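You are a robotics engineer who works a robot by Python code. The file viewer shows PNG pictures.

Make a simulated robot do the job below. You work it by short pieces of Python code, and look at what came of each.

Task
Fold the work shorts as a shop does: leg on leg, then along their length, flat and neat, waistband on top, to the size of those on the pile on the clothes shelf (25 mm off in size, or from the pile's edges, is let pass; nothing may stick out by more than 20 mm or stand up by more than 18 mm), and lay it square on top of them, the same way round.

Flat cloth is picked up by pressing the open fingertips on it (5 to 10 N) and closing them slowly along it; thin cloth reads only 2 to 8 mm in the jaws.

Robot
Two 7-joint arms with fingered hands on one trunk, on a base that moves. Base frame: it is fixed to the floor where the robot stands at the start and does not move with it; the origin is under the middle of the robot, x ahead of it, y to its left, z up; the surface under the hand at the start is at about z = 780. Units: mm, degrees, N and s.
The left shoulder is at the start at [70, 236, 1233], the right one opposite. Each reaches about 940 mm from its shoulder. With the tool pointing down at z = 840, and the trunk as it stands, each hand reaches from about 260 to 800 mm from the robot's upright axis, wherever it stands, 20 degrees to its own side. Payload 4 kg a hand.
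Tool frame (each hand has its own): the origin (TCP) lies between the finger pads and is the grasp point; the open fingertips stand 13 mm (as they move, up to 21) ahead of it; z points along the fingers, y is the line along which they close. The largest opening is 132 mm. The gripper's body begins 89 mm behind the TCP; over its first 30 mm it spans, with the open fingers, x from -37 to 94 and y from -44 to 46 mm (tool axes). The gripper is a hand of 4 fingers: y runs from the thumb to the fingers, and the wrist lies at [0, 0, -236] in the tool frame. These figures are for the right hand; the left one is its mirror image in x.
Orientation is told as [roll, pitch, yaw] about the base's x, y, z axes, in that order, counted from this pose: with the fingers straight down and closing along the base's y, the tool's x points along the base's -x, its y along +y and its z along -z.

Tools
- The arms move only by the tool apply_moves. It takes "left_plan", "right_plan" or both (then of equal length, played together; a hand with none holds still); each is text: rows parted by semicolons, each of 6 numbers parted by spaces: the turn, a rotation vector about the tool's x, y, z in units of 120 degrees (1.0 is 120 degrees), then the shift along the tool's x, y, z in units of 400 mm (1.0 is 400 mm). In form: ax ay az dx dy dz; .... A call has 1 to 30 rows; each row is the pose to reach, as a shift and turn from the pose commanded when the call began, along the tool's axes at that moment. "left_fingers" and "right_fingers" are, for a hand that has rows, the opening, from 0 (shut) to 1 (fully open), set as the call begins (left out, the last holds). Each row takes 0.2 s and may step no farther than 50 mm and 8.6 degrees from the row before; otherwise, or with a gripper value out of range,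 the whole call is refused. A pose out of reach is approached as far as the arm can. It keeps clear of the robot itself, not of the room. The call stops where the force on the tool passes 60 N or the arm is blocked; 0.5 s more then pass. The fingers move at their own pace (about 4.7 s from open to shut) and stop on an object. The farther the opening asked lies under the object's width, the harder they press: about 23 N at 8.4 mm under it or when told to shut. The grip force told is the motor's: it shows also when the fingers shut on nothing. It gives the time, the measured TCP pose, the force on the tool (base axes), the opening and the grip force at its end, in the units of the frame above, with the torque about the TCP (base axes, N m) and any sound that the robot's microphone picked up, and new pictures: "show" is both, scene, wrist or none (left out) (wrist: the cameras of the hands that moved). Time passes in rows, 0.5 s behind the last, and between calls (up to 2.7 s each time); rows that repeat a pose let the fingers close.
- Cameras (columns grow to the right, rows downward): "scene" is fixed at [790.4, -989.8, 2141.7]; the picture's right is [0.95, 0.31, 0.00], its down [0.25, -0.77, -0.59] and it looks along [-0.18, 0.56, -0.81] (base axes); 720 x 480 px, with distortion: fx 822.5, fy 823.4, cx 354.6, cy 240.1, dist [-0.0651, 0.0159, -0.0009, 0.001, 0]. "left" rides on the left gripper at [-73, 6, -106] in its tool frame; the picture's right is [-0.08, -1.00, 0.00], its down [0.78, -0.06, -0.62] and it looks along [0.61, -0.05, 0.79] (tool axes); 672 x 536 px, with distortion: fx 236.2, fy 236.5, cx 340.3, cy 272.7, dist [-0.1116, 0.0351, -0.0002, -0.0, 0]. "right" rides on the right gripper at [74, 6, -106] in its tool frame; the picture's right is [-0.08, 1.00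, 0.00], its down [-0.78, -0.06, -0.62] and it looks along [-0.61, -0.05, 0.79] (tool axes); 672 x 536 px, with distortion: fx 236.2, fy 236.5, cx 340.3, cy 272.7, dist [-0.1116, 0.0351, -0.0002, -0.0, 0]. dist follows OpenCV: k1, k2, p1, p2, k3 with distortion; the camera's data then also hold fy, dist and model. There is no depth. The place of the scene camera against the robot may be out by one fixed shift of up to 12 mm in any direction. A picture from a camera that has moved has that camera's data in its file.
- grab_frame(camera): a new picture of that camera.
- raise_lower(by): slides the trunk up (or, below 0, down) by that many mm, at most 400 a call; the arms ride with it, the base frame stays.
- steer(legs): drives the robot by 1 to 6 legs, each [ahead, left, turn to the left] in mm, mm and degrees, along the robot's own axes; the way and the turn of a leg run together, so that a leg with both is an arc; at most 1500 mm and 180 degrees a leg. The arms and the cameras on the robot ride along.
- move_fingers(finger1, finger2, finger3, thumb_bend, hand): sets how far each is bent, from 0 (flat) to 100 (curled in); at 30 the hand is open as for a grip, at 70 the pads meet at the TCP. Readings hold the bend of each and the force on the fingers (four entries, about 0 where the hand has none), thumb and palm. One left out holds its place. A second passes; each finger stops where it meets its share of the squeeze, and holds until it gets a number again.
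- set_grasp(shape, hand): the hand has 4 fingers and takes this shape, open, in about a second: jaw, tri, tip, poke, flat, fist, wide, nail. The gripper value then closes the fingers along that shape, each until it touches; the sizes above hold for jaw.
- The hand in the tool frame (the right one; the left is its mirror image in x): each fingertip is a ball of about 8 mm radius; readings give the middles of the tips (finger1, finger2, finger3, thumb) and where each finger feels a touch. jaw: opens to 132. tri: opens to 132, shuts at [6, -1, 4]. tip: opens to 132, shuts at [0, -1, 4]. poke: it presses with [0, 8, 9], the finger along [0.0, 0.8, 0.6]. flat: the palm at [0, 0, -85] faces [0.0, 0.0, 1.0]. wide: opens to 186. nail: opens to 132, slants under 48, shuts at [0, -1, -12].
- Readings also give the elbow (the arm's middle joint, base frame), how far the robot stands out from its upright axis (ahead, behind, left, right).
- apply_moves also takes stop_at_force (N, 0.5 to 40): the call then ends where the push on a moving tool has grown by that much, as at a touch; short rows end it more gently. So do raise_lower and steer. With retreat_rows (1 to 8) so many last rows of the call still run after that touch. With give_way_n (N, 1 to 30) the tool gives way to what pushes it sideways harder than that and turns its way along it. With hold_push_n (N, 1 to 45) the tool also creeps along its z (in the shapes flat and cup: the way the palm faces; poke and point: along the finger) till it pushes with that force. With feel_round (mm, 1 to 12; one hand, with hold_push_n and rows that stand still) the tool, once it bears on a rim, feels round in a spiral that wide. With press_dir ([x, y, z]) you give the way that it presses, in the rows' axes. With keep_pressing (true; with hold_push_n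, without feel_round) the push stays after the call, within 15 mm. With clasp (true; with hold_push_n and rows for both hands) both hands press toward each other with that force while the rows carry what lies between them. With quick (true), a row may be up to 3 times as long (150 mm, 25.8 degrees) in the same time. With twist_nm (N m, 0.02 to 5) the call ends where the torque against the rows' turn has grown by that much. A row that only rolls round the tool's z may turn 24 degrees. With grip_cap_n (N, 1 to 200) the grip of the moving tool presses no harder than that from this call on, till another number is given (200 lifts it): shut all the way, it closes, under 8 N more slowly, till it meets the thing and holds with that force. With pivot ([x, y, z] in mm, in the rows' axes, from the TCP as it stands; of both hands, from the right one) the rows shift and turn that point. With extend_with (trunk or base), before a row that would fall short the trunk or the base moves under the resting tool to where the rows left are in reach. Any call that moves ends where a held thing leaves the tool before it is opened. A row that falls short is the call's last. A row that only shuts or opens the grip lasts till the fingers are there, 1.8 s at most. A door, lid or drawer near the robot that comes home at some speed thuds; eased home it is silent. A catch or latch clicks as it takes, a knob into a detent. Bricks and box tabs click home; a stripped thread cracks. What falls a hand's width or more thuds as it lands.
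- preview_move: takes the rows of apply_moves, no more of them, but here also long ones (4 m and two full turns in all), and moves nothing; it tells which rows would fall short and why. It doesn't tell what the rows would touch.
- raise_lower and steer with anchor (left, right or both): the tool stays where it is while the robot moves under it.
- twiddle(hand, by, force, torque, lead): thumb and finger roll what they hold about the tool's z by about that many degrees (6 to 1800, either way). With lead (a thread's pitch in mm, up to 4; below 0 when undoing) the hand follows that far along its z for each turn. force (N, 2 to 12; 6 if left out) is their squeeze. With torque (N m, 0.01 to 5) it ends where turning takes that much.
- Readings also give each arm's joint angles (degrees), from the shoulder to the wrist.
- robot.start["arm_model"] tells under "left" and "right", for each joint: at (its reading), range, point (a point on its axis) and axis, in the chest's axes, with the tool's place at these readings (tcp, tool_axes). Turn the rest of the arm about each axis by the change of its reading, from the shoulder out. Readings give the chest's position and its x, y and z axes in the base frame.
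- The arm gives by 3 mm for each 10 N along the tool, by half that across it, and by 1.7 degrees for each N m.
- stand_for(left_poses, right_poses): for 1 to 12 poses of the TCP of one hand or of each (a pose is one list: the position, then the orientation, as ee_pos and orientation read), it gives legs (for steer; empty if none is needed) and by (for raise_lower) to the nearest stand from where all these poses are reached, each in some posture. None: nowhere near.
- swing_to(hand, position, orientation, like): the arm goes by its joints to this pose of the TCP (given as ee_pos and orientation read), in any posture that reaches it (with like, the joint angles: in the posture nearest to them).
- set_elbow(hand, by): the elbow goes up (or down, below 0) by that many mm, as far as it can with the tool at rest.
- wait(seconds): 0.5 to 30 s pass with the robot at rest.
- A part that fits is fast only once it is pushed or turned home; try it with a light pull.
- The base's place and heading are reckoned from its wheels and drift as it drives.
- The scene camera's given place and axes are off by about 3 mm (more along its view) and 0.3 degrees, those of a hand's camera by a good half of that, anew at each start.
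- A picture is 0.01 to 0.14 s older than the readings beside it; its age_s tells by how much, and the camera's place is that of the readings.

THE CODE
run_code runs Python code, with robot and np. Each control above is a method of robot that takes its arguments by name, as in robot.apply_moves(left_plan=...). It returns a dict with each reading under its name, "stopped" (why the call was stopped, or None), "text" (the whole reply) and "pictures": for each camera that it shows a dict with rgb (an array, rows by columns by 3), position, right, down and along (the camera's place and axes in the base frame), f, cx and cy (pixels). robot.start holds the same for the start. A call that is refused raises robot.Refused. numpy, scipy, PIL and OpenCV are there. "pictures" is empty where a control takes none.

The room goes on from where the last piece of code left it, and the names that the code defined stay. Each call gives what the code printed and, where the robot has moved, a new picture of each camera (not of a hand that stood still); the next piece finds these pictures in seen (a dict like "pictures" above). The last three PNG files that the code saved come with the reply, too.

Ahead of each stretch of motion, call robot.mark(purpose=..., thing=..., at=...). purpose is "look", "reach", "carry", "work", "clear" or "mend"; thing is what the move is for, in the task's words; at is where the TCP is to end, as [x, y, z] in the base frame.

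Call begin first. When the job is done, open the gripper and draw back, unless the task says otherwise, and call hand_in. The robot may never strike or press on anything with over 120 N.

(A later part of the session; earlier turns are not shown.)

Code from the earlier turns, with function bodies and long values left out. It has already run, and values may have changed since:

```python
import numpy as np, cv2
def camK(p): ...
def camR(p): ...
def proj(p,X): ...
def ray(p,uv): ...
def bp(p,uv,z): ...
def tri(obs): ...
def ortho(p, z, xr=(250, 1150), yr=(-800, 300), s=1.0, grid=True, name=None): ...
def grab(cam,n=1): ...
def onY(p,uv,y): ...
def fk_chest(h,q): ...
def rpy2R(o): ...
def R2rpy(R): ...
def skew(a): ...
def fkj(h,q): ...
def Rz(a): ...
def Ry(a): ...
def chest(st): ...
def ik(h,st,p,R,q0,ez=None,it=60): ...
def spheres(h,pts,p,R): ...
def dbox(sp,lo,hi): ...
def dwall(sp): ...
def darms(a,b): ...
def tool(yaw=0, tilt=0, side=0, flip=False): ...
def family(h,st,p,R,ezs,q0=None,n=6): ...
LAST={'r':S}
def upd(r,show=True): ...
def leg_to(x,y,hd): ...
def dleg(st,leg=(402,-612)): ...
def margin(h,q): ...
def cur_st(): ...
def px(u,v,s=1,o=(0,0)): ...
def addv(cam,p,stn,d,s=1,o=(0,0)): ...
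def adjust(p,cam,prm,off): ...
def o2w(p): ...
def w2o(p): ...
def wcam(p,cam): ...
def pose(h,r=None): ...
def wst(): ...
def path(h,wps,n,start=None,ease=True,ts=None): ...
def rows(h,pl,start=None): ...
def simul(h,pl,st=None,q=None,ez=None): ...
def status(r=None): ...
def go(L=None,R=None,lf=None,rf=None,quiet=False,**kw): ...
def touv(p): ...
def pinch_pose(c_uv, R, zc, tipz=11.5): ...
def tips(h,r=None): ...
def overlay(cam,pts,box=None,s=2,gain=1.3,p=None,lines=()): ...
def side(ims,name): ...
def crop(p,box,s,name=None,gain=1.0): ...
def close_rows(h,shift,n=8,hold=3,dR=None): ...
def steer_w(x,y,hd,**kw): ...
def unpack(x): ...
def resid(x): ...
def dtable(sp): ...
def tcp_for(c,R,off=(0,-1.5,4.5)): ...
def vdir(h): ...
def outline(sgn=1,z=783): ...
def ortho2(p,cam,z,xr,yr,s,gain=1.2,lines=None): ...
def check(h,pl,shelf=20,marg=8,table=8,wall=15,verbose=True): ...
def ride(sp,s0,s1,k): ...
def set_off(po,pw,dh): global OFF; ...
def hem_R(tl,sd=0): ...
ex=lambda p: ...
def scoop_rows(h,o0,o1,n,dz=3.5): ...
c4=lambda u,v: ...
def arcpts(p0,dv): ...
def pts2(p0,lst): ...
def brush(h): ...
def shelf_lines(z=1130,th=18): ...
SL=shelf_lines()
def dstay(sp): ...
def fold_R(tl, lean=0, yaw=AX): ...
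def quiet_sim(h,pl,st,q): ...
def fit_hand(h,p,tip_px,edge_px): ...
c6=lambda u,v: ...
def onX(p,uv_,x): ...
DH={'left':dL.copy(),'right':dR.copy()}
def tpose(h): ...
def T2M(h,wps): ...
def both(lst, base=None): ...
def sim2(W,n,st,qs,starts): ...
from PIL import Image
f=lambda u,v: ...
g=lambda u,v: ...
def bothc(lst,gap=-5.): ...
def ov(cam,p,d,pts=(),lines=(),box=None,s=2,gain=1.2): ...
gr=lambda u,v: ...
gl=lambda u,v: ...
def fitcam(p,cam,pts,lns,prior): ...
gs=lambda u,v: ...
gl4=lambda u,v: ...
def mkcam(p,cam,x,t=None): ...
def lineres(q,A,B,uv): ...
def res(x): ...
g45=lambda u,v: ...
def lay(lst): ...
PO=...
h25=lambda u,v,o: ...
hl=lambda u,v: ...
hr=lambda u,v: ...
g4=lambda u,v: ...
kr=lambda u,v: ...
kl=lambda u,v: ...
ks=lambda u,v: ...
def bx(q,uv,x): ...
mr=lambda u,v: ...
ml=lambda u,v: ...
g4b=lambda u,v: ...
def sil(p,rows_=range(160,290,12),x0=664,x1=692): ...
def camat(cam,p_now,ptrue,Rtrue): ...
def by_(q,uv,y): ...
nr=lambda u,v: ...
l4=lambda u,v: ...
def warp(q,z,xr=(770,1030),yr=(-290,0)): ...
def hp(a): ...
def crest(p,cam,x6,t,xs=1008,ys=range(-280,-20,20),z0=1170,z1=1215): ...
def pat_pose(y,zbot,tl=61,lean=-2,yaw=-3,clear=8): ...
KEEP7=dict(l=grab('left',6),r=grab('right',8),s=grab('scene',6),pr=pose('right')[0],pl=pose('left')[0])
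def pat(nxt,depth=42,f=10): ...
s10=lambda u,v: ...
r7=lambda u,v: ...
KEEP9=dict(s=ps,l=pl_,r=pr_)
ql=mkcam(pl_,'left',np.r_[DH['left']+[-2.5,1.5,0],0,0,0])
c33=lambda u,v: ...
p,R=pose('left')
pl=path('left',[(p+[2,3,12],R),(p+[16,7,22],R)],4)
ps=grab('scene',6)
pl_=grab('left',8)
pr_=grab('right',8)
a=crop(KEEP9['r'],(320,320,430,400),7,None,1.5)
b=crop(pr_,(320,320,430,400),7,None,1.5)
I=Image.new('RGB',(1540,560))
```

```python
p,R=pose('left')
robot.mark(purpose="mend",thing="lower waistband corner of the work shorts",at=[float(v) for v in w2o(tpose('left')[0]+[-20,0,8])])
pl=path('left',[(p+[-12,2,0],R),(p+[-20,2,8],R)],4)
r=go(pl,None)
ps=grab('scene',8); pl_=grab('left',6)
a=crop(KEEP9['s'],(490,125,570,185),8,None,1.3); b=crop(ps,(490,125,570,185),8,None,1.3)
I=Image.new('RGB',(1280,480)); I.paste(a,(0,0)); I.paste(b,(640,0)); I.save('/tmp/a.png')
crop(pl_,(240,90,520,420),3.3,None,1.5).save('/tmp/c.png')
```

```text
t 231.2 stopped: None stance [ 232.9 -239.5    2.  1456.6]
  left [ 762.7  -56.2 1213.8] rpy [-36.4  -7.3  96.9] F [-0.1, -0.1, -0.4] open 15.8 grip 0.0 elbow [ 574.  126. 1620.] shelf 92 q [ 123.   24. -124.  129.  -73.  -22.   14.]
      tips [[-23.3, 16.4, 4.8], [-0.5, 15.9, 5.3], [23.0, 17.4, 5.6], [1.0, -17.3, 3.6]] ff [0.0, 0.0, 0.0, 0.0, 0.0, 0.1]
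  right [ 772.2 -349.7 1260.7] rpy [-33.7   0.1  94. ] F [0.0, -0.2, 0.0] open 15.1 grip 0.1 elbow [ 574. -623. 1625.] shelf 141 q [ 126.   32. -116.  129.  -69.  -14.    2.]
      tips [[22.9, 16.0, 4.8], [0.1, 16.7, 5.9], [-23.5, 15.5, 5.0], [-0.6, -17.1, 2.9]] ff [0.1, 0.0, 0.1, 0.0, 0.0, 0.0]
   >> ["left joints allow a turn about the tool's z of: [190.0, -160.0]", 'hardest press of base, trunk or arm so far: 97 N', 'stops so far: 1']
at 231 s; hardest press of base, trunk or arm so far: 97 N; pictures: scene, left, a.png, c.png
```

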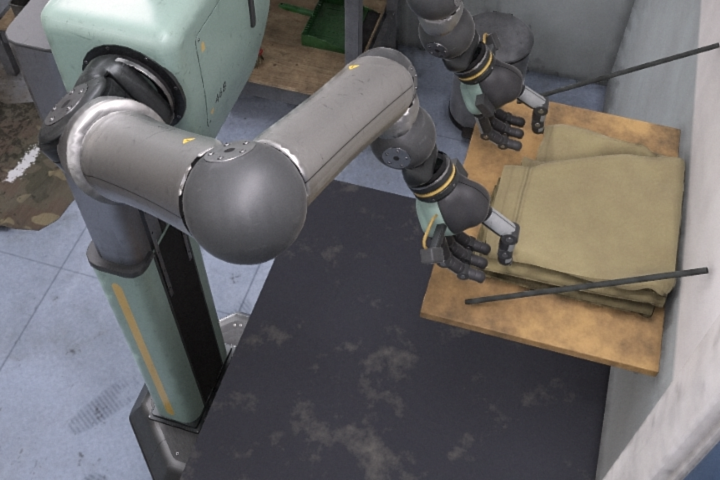

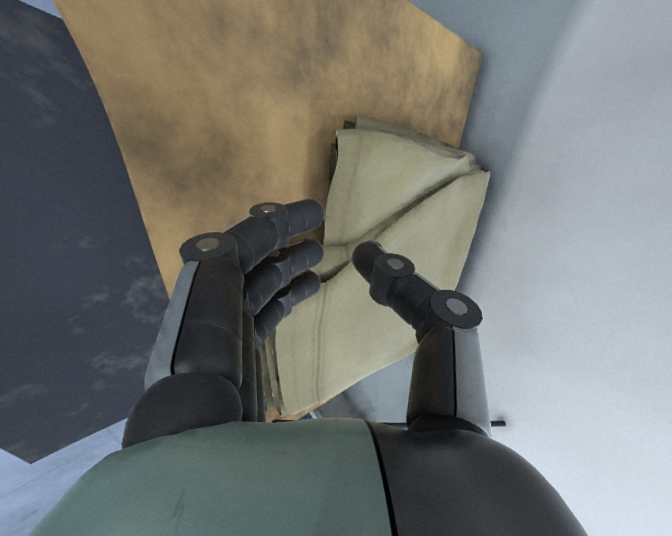

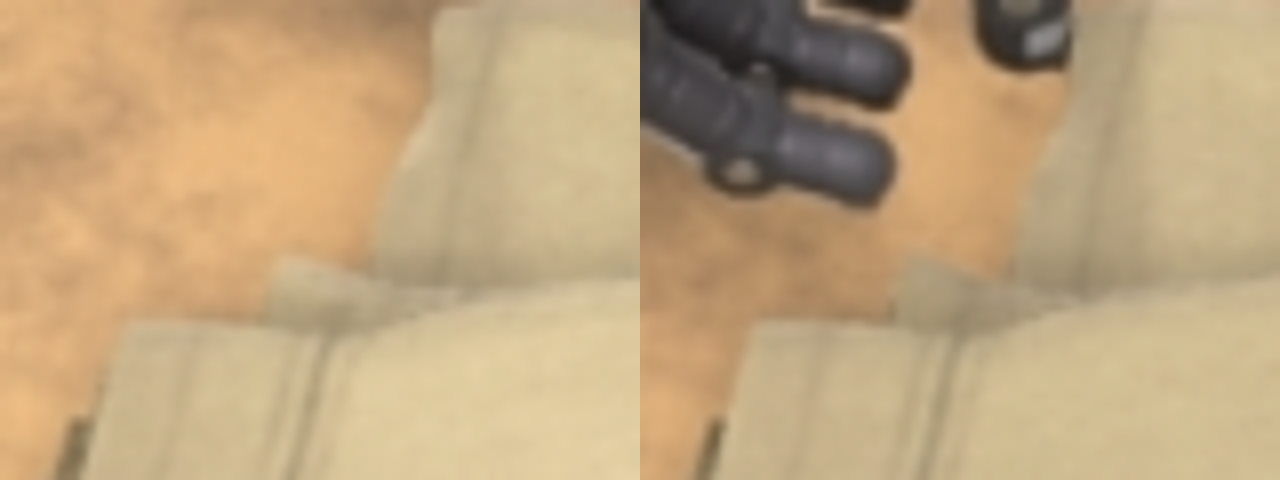

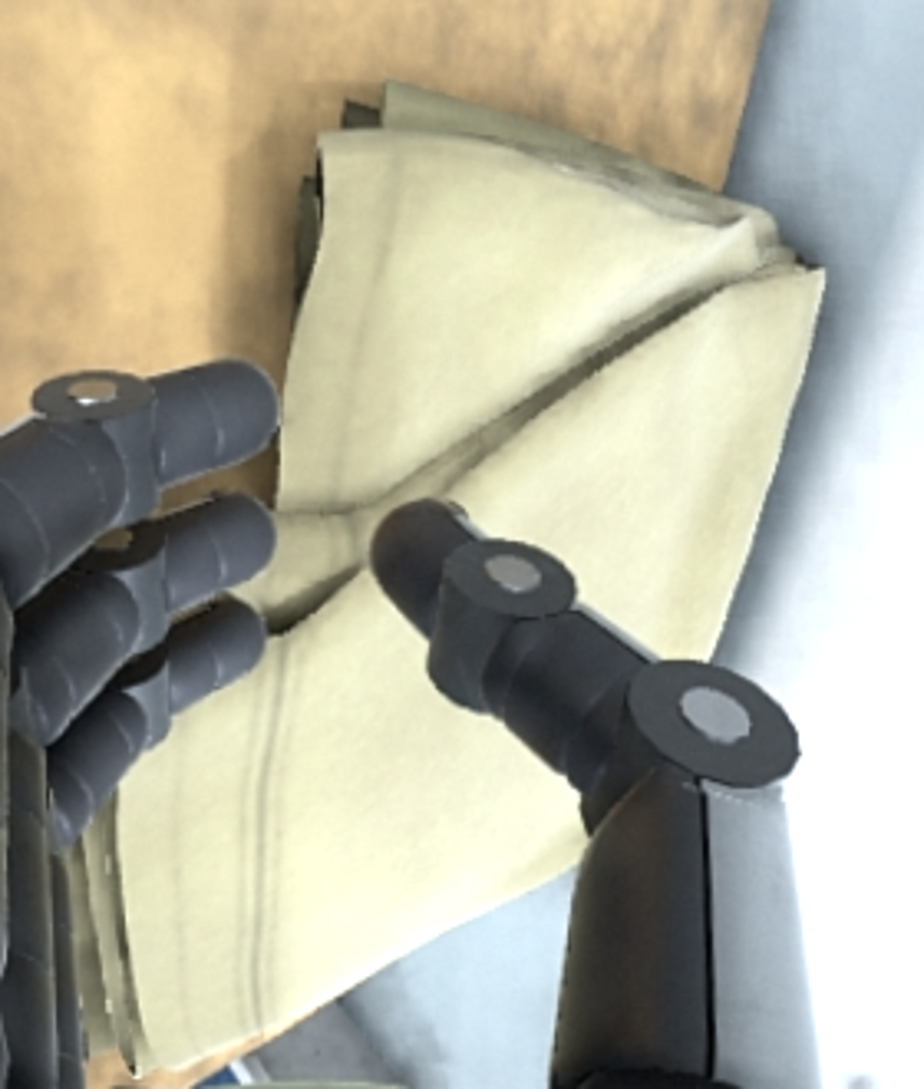

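```python
DH['left']=np.array([8,-11.5,2.5])
F2=np.array([-0.5,15.9,5.3]); Rc=fold_R(36,1,1.5)
c=np.array([774,-143,1190.]); tgt=c-Rc@F2
pl=path('left',T2M('left',[(tgt+[-4,28,9],fold_R(36,4,1.5)),(tgt,Rc)]),6)
full=pl+[(pl[-1][0]+[0,0,-24],Rc),(pl[-1][0]+[3,15,-24],Rc)]
ok,o=check('left',full)
S=spheres('right',ik('right',wst(),*pose('right'),np.array(LAST['r']['right_joint angles']))[2],*pose('right')); da=min(darms(x['sp'],S) for x in o); print('arms',int(da))
t=robot.preview_move(left_plan=rows('left',full))['text']; print(t.split('\n')[0])
if t.startswith('every') and da>25:
    robot.mark(purpose="work",thing="waistband of the work shorts",at=[float(v) for v in w2o(tgt+[3,15,-18])])
    r=go(pl,None,quiet=True)
    p,R=pose('left'); r=go(path('left',[(p+[0,0,-25.],R)],5,ease=False),None,stop_at_force=5,quiet=True)
    p,R=pose('left'); pd=[float(v) for v in R.T@np.array([0,0,-1.])]
    r=go([(p+np.array([3,16,0.])*s,R) for s in (0.04,0.2,0.4,0.6,0.8,0.94,1)],None,hold_push_n=6,press_dir=pd)
    print((tips('left')+DH['left']).round(1))
    ps=grab('scene',6); crop(ps,(460,90,700,330),4.5,None,1.3).save('/tmp/a.png')
```

```text
left err 0 shelf 56 wall 237 table 410 end q [ 116.   21. -123.  123.  -64.  -27.    8.] elbow [ 598.  111. 1587.]
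   joint margin 12 elbow z [1617, 1610, 1587]
arms 78
every row is in reach
   >> ["left joints allow a turn about the tool's z of: [190.0, -160.0]", 'hardest press of base, trunk or arm so far: 97 N', 'stops so far: 1']
   >> ["left joints allow a turn about the tool's z of: [190.0, -160.0]", 'hardest press of base, trunk or arm so far: 97 N', 'stops so far: 1', "stopped in row 5 (left hand): the force on the tool changed by as much as was asked; the commanded pose now lies on the row's line, as far along as the tool got"]
t 236.1 stopped: None stance [ 232.9 -239.5    2.  1455.7]
  left [ 778.4 -119.7 1186.9] rpy [-36.2  -0.7  92.3] F [-1.3, -4.3, 7.4] open 15.5 grip 0.1 elbow [ 593.  112. 1592.] shelf 65 q [ 117.   22. -122.  124.  -65.  -26.    9.]
      tips [[-22.6, 15.7, 4.9], [0.2, 15.6, 4.9], [22.6, 15.6, 5.0], [1.0, -17.3, 3.6]] ff [0.1, 0.0, 0.0, 0.0, 0.0, 0.0]
  right [ 772.  -350.6 1260.7] rpy [-33.7   0.1  94. ] F [0.5, -0.5, 0.0] open 15.1 grip 0.0 elbow [ 574. -623. 1625.] shelf 141 q [ 126.   32. -116.  129.  -69.  -14.    2.]
      tips [[22.9, 16.0, 4.8], [0.1, 16.7, 5.9], [-23.5, 15.5, 5.0], [-0.6, -17.1, 2.9]] ff [0.0, 0.0, 0.1, 0.0, 0.0, 0.0]
   >> ["left joints allow a turn about the tool's z of: [190.0, -160.0]", 'hardest press of base, trunk or arm so far: 97 N', 'stops so far: 1']
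[[ 775.7 -108.8 1176.5]
 [ 776.7 -131.6 1176.2]
 [ 777.7 -154.  1175.9]
 [ 802.5 -131.6 1196.7]]
at 236 s; hardest press of base, trunk or arm so far: 97 N; pictures: scene, left, a.png
```

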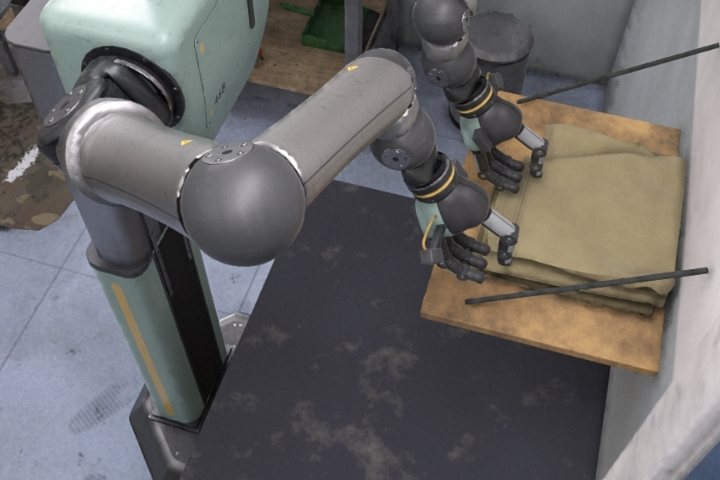

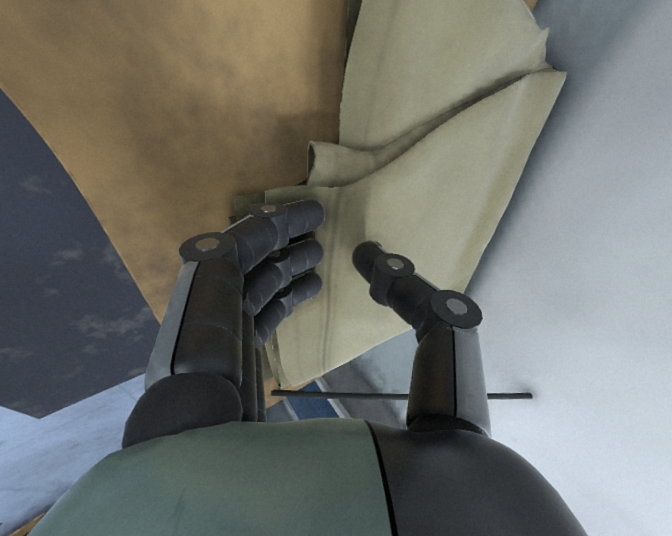

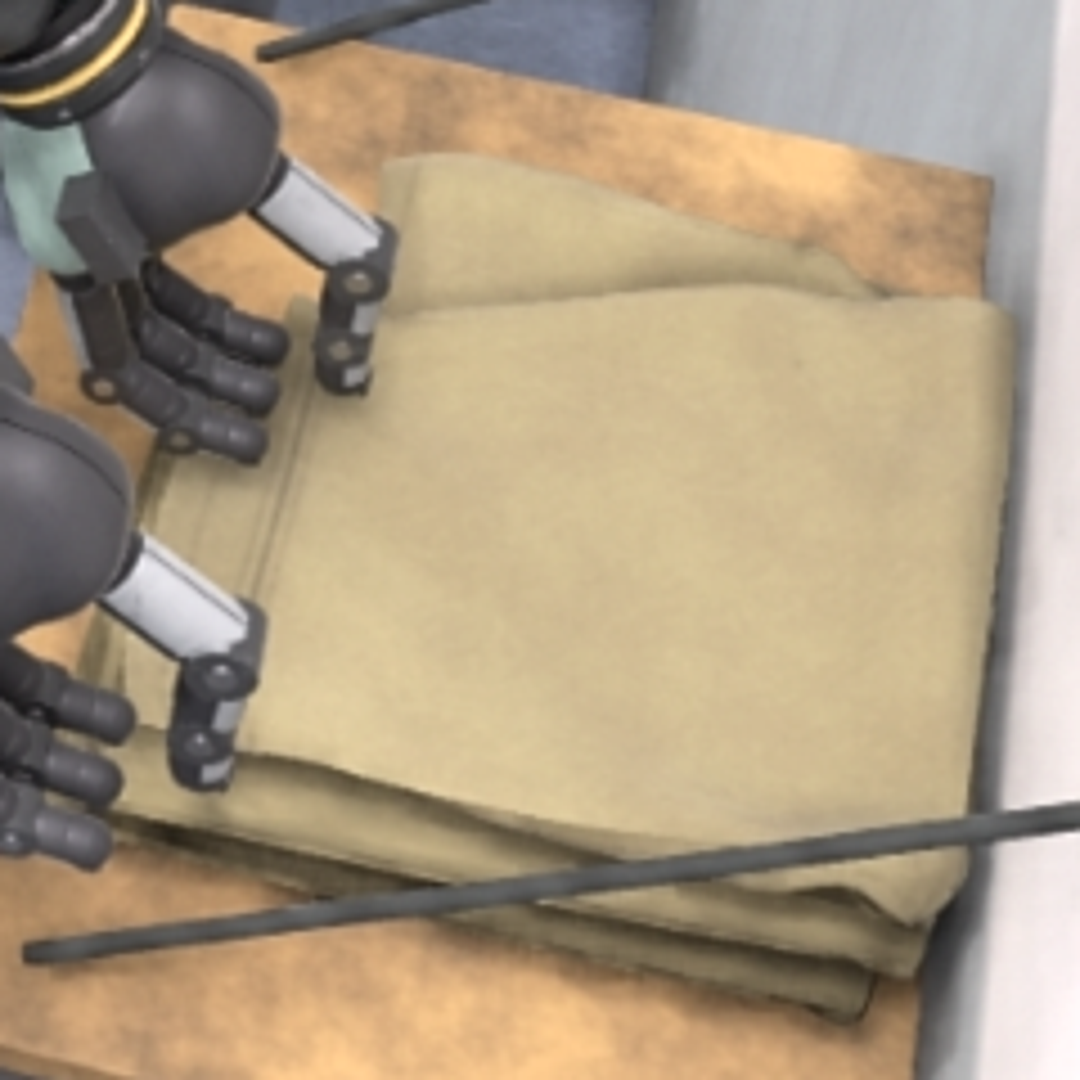

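```python
pl_=grab('left',8); ql=mkcam(pl_,'left',np.r_[DH['left'],0,0,0])
ov('left',pl_,DH['left'],lines=[PO],box=(220,100,420,230),s=6,gain=1.6).save('/tmp/c.png')
for z in (1165,1170): print(z,'lower corner',bp(ql,[(309,142),(340,146)],z)[:,:2].round().tolist(),'top edge',bp(ql,[(266,190),(308,186),(340,187)],z)[:,:2].round().tolist())
ortho2(ps,'scene',1175,(700,1050),(-340,50),2.8,lines=[PO]).save('/tmp/a.png')
```

```text
1165 lower corner [[779.0, -78.0], [797.0, -80.0]] top edge [[756.0, -99.0], [779.0, -100.0], [800.0, -102.0]]
1170 lower corner [[776.0, -78.0], [794.0, -79.0]] top edge [[754.0, -98.0], [776.0, -98.0], [796.0, -100.0]]
at 236 s; hardest press of base, trunk or arm so far: 97 N; pictures: c.png, a.png
```

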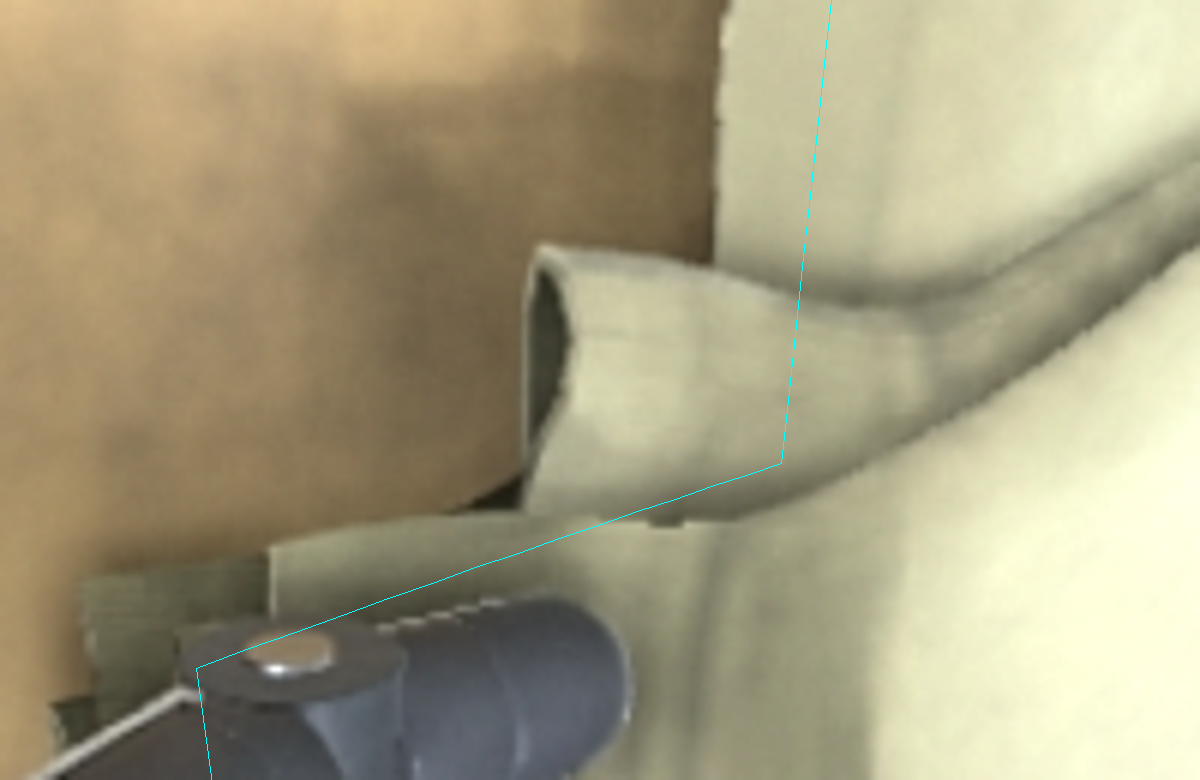

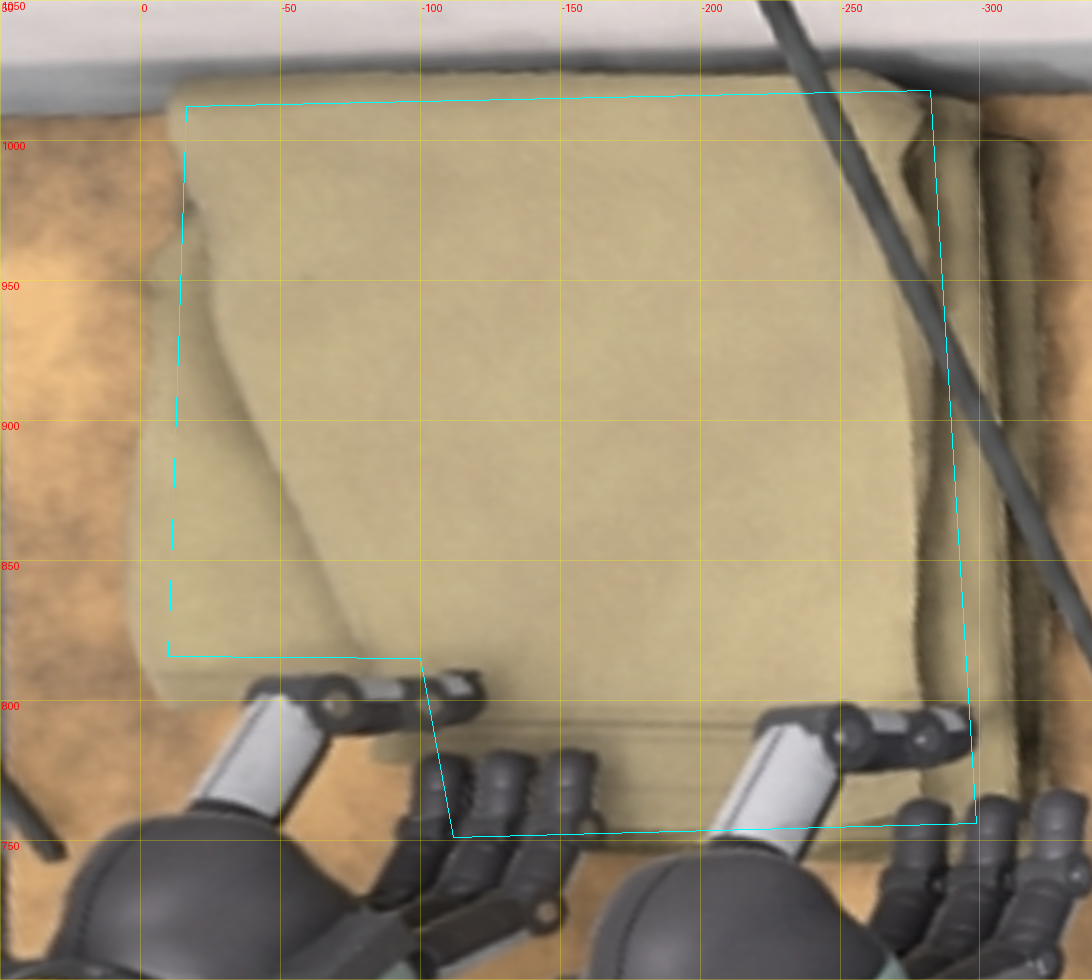

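```python
p,R=pose('left'); pd=[float(v) for v in R.T@np.array([0,0,-1.])]
robot.mark(purpose="mend",thing="waistband of the work shorts",at=[float(v) for v in w2o(tpose('left')[0]+[-3,-15,0])])
r=go([(p+np.array([-3,-15,0.])*s,R) for s in (0.15,0.4,0.65,0.88,1)],None,hold_push_n=5,press_dir=pd,quiet=True)
p,R=tpose('left'); Rc=fold_R(34,9,1.5); F3=np.array([22.8,15.9,5.3])
c=np.array([809,-88,1196.]); tgt=c-Rc@F3
pl=path('left',T2M('left',[(p+[0,2,18],R),(tgt+[-8,-25,4],fold_R(35,6,1.5)),(tgt,Rc)]),8)
ok,o=check('left',pl)
robot.mark(purpose="reach",thing="lower waistband corner of the work shorts",at=[float(v) for v in w2o(tgt-[0,0,18])])
r=go(pl,None)
ps=grab('scene',6); overlay('scene',list(tips('left')+DH['left']),(480,100,600,200),8,1.3,p=ps).save('/tmp/a.png')
ortho2(ps,'scene',1175,(700,1050),(-340,50),2.8,lines=[PO]).save('/tmp/b.png')
```

```text
>> ["left joints allow a turn about the tool's z of: [190.0, -160.0]", 'hardest press of base, trunk or arm so far: 97 N', 'stops so far: 1']
left err 0 shelf 77 wall 204 table 431 end q [ 120.   25. -124.  118.  -69.  -19.    2.] elbow [ 581.  132. 1604.]
   joint margin 15 elbow z [1599, 1607, 1605]
t 239.5 stopped: None stance [ 232.9 -239.5    2.  1455.3]
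  left [ 808.6  -55.3 1207.1] rpy [-33.9  -7.1  96.2] F [0.1, -0.2, -0.3] open 15.3 grip 0.1 elbow [ 579.  135. 1604.] shelf 87 q [ 120.   25. -123.  119.  -69.  -19.    2.]
      tips [[-22.6, 16.4, 5.7], [0.6, 16.4, 5.7], [22.6, 15.6, 5.0], [1.0, -17.3, 3.6]] ff [0.0, 0.1, 0.0, 0.2, 0.0, 0.0]
  right [ 772.5 -349.4 1260.4] rpy [-33.7   0.1  94. ] F [0.4, -0.6, -0.2] open 15.1 grip 0.0 elbow [ 573. -623. 1625.] shelf 140 q [ 126.   32. -115.  130.  -69.  -14.    2.]
      tips [[22.9, 16.0, 4.8], [0.1, 16.7, 5.9], [-23.5, 15.5, 5.0], [-0.6, -17.1, 2.9]] ff [0.0, 0.0, 0.0, 0.0, 0.0, 0.0]
   >> ["left joints allow a turn about the tool's z of: [180.0, -170.0]", 'hardest press of base, trunk or arm so far: 97 N', 'stops so far: 1']
at 239 s; hardest press of base, trunk or arm so far: 97 N; pictures: scene, left, a.png, b.png
```

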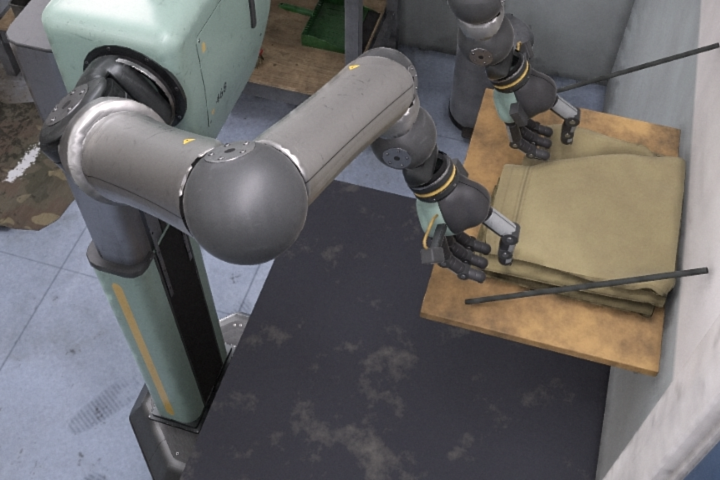

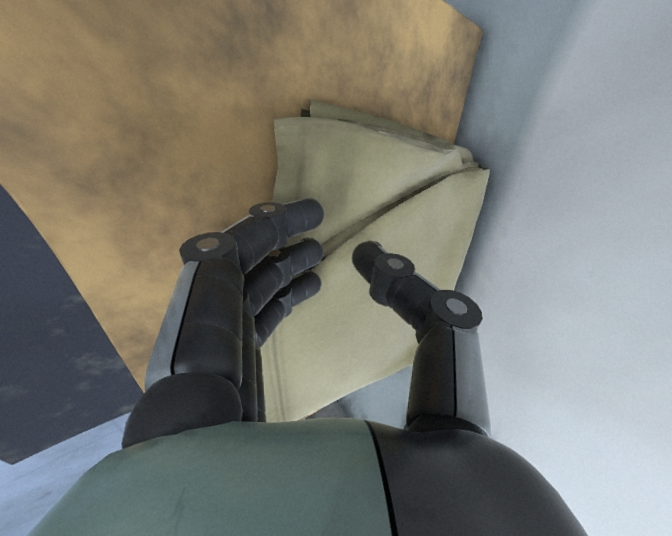

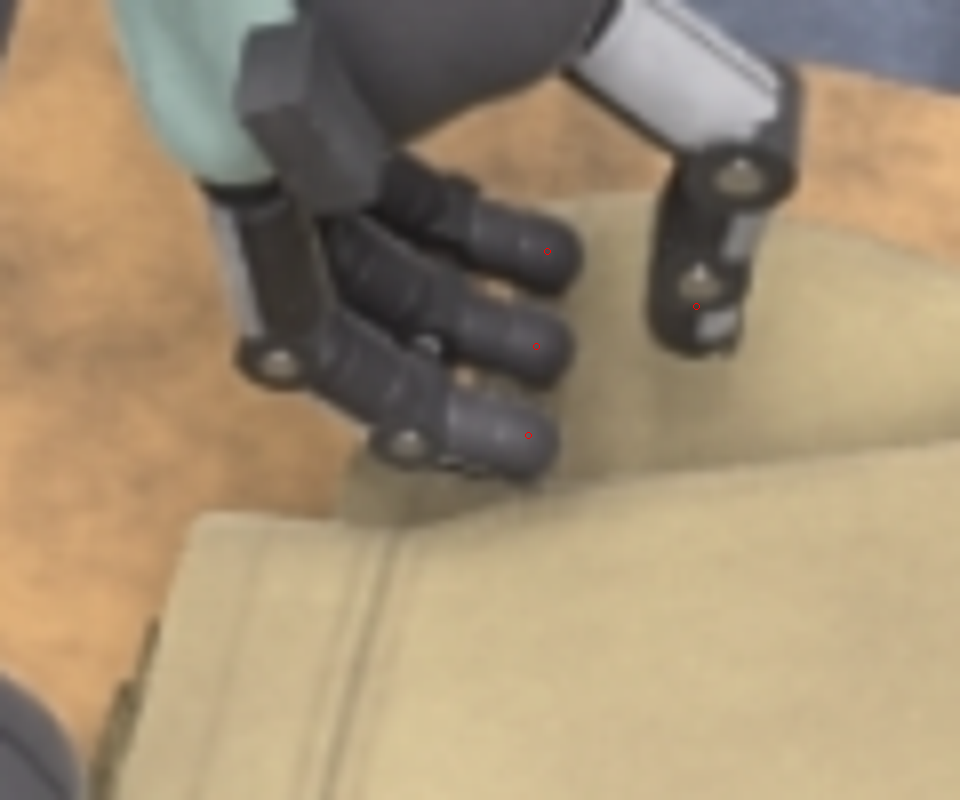

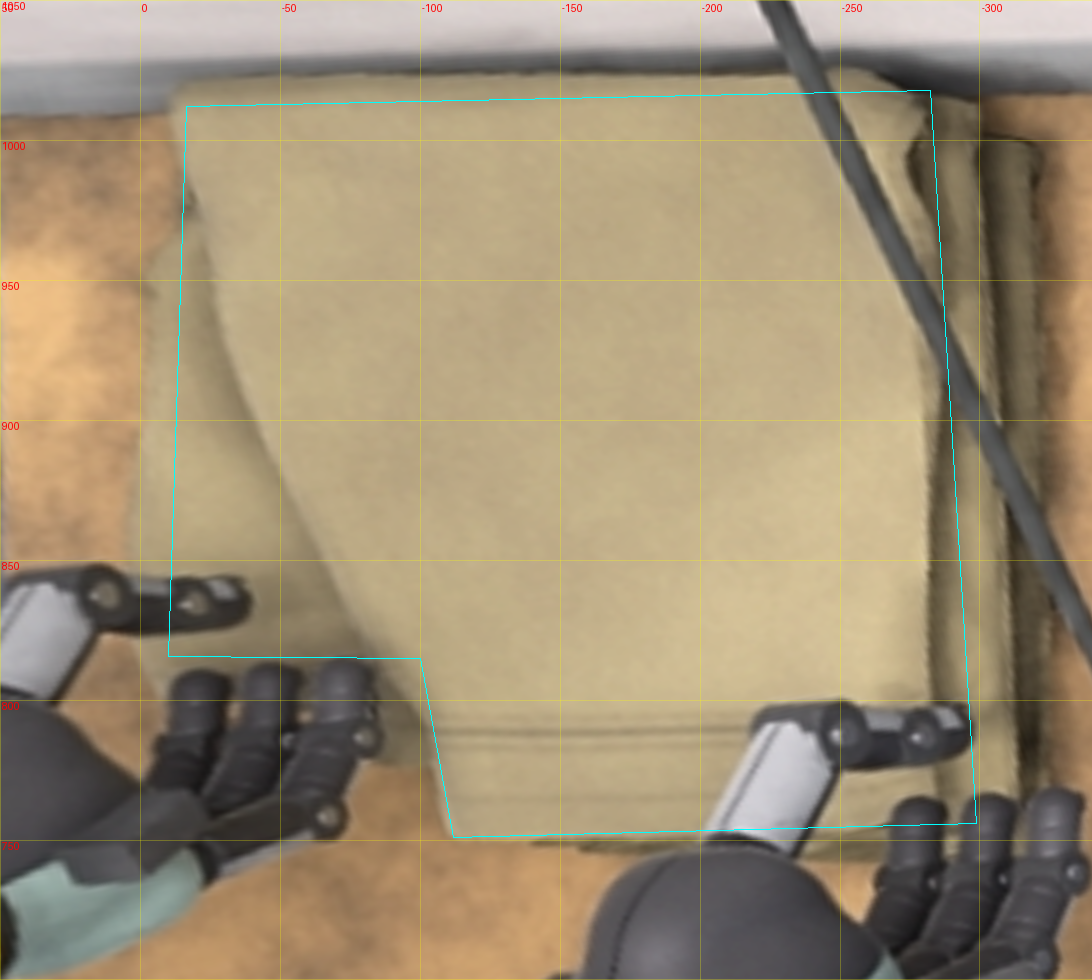

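```python
KEEP10=dict(s=ps)
Rc=fold_R(34,16,1.5); F3=np.array(LAST['r']['left_fingertips'][2])
pl=path('left',T2M('left',[(np.array([805,-88.5,1186.])-Rc@F3,Rc)]),3)
dn=[(pl[-1][0]+[0,0,-d],Rc) for d in (5,10,14,18)]
ok,o=check('left',pl+dn+[(dn[-1][0]+[-12,-5,0],Rc)])
t=robot.preview_move(left_plan=rows('left',pl+dn+[(dn[-1][0]+[-12,-5,0],Rc)]))['text']; print(t.split('\n')[0])
if t.startswith('every'):
    robot.mark(purpose="work",thing="lower waistband corner of the work shorts",at=[float(v) for v in w2o(dn[-1][0]+DH['left']+[-12,-5,4])])
    r=go(pl+dn,None,stop_at_force=7)
    print((tips('left')+DH['left']).round(1))
    ps=grab('scene',4); crop(ps,(480,100,600,200),8,None,1.3).save('/tmp/a.png')
    crop(grab('left',4),(240,90,520,420),3.3,None,1.5).save('/tmp/c.png')
```

```text
left err 0 shelf 61 wall 205 table 415 end q [ 117.   15. -125.  117.  -76.  -19.   13.] elbow [ 605.   78. 1595.]
   joint margin 8 elbow z [1603, 1600, 1592]
every row is in reach
t 241.6 stopped: stopped in row 7 (left hand): the force on the tool changed by as much as was asked; the commanded pose now lies on the row's line, as far along as the tool got stance [ 232.8 -239.5    2.  1455.2]
  left [ 803.3  -57.4 1189.4] rpy [-35.2 -13.1 100.7] F [-1.5, 0.5, 5.4] open 15.3 grip 0.0 elbow [ 597.   75. 1610.] shelf 67 q [ 120.   15. -128.  116.  -72.  -17.   11.]
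      tips [[-22.6, 16.4, 5.7], [0.6, 16.4, 5.7], [22.9, 12.3, 3.9], [1.0, -17.3, 3.6]] ff [0.0, 0.0, 0.0, 0.1, 0.0, 0.0]
  right [ 771.9 -349.8 1260.5] rpy [-33.7   0.1  94. ] F [0.4, -0.4, 0.0] open 15.1 grip 0.1 elbow [ 573. -623. 1624.] shelf 140 q [ 126.   32. -115.  129.  -69.  -14.    2.]
      tips [[22.9, 16.0, 4.8], [0.1, 16.7, 5.9], [-23.5, 15.5, 5.0], [-0.6, -17.1, 2.9]] ff [0.0, 0.1, 0.1, 0.1, 0.1, 0.0]
   >> ["left joints allow a turn about the tool's z of: [190.0, -160.0]", 'hardest press of base, trunk or arm so far: 97 N', 'stops so far: 1', "stopped in row 7 (left hand): the force on the tool changed by as much as was asked; the commanded pose now lies on the row's line, as far along as the tool got"]
[[ 796.7  -46.  1183.3]
 [ 800.9  -68.2 1178. ]
 [ 807.3  -89.9 1176.7]
 [ 827.7  -68.4 1198.5]]
at 242 s; hardest press of base, trunk or arm so far: 97 N; pictures: scene, left, a.png, c.png
```

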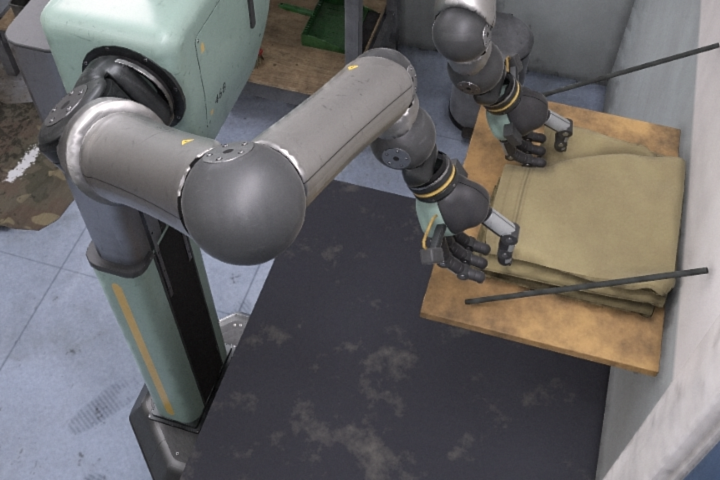

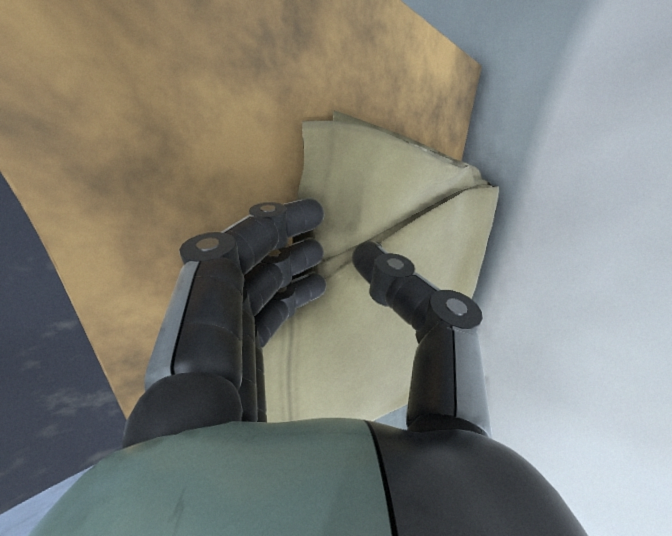

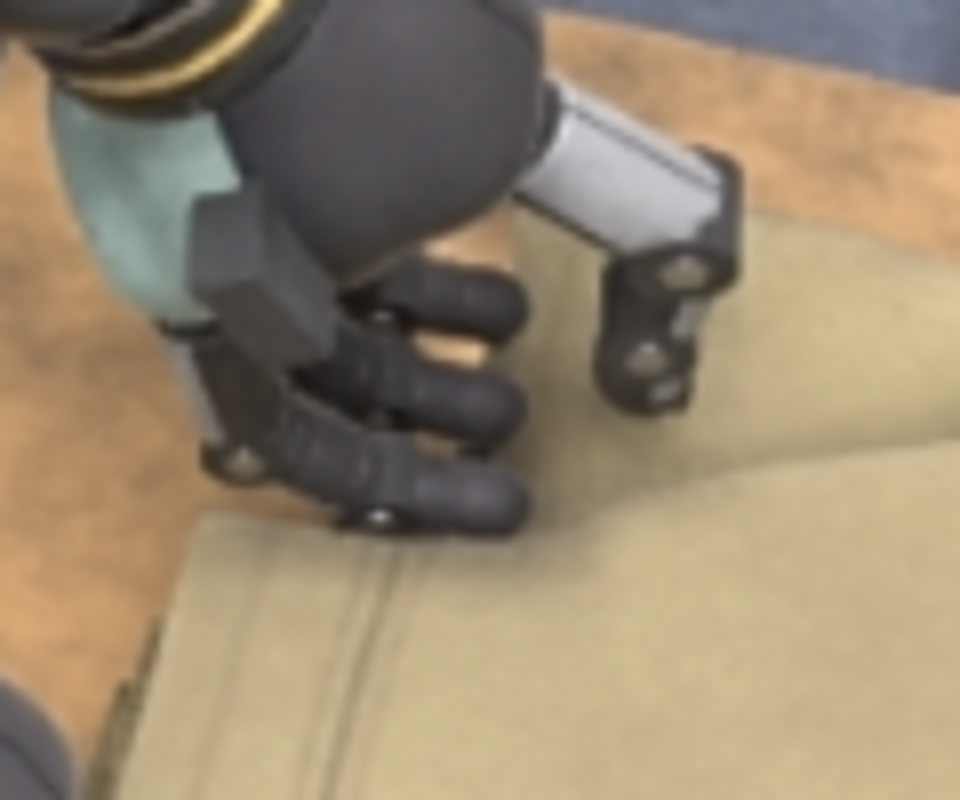

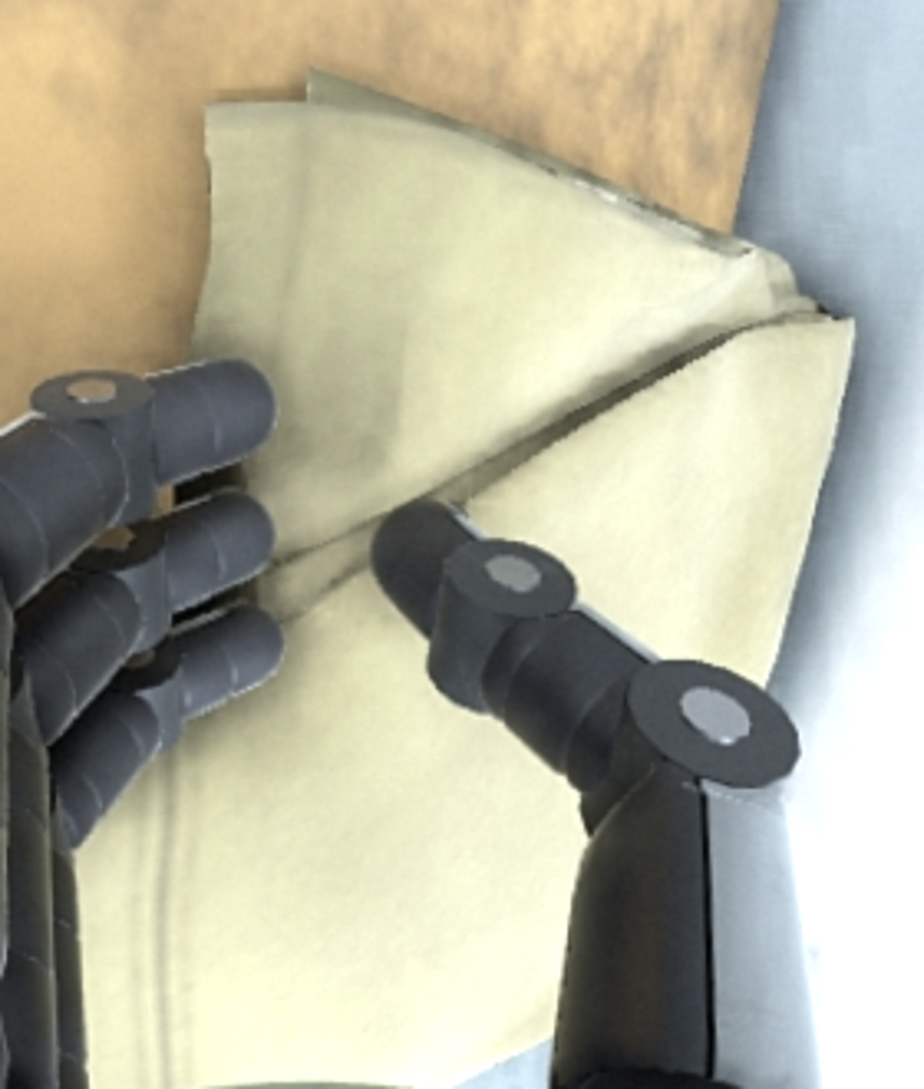

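```python
p,R=pose('left'); pd=[float(v) for v in R.T@np.array([0,0,-1.])]
pl=[(p+np.array([-17*s,-4*s*s,0.]),R) for s in (0.08,0.22,0.38,0.54,0.7,0.84,0.95,1)]
r=go(pl,None,hold_push_n=8,press_dir=pd)
print((tips('left')+DH['left']).round(1))
mid=grab('scene',4)
p,R=pose('left'); r=go(path('left',[(p+[0,0,16],R),(p+[6,14,34],R)],5),None,quiet=True)
ps=grab('scene',8)
I=Image.new('RGB',(1500,600))
for i,s_ in enumerate((KEEP9['s'],mid,ps)): I.paste(crop(s_,(495,115,565,199),7.14,None,1.3),(500*i,0))
I.save('/tmp/a.png')
```

```text
t 243.7 stopped: None stance [ 232.9 -239.5    2.  1455.1]
  left [ 788.8  -61.  1188.1] rpy [-35.7 -12.9 101.1] F [4.1, 1.1, 9.1] open 15.1 grip 0.0 elbow [ 598.   70. 1611.] shelf 66 q [ 120.   14. -127.  119.  -74.  -18.   16.]
      tips [[-22.6, 16.4, 5.7], [0.6, 16.4, 5.7], [23.0, 12.6, 5.1], [1.0, -17.3, 3.6]] ff [0.0, 0.0, 0.1, 0.0, 0.0, 0.0]
  right [ 772.3 -349.7 1260.5] rpy [-33.7   0.1  94. ] F [0.2, -0.5, 0.2] open 15.1 grip 0.0 elbow [ 573. -623. 1625.] shelf 140 q [ 126.   32. -115.  130.  -69.  -14.    2.]
      tips [[22.9, 16.0, 4.8], [0.1, 16.7, 5.9], [-23.5, 15.5, 5.0], [-0.6, -17.1, 2.9]] ff [0.1, 0.1, 0.0, 0.0, 0.0, 0.0]
   >> ["left joints allow a turn about the tool's z of: [190.0, -160.0]", 'hardest press of base, trunk or arm so far: 97 N', 'stops so far: 1']
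[[ 782.1  -49.7 1181.8]
 [ 786.5  -71.9 1176.6]
 [ 793.5  -93.4 1174.3]
 [ 813.1  -71.9 1197.4]]
   >> ["left joints allow a turn about the tool's z of: [190.0, -160.0]", 'hardest press of base, trunk or arm so far: 97 N', 'stops so far: 1']
at 245 s; hardest press of base, trunk or arm so far: 97 N; pictures: scene, left, a.png
```

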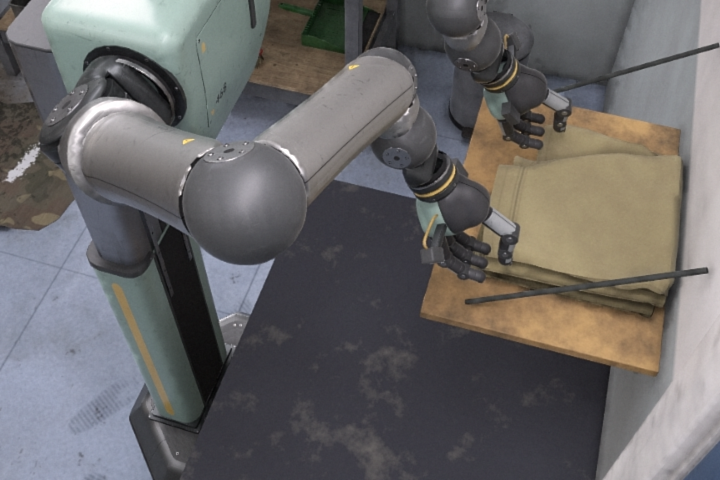

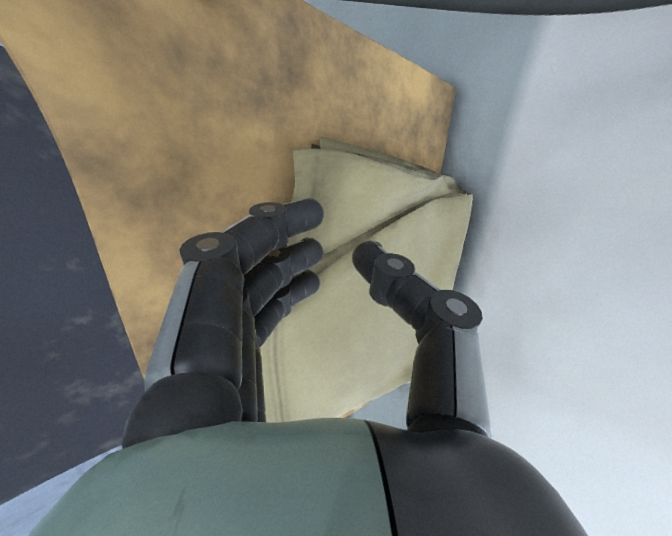

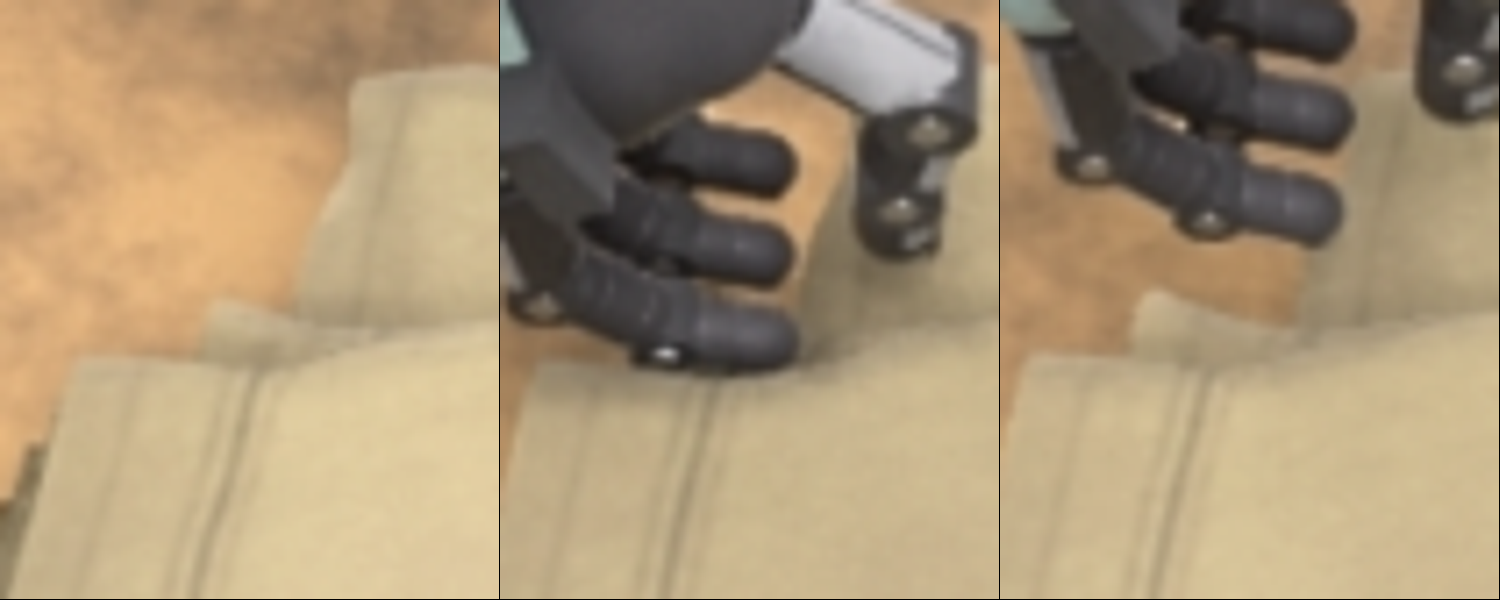

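```python
pl_=grab('left',8); pr_=grab('right',8)
ortho2(ps,'scene',1170,(700,1050),(-340,50),2.8,lines=[PO]).save('/tmp/a.png')
ov('left',pl_,DH['left'],lines=SL+[PO],box=(250,70,500,430),s=3.3,gain=1.4).save('/tmp/c.png')
print(sil(KEEP9['s'])); print(sil(ps))
print('L',crest(pl_,'left',np.r_[DH['left'],0,0,0],pose('left')[0]))
print('R',crest(pr_,'right',np.r_[DH['right'],0,0,0],KEEP7['pr'],ys=range(-280,-180,8),z1=1205))
```

```text
[683.7, 683.7, 684.1, 682.8, 681.5, 680.5, 679.6, 678.2, 677.9, 677.6, 677.6]
[681.3, 681.3, 681.3, 680.0, 678.7, 678.3, 677.7, 677.1, 675.8, 674.9, 674.5]
L [1193, 1197, 1196, 1196, 1201, None, None, None, 1189, 1189, 1190, 1189, 1188]
R [None, 1189, 1191, 1190, 1192, 1193, 1193, 1192, 1191, 1190, 1190, 1189, 1189]
at 245 s; hardest press of base, trunk or arm so far: 97 N; pictures: a.png, c.png
```

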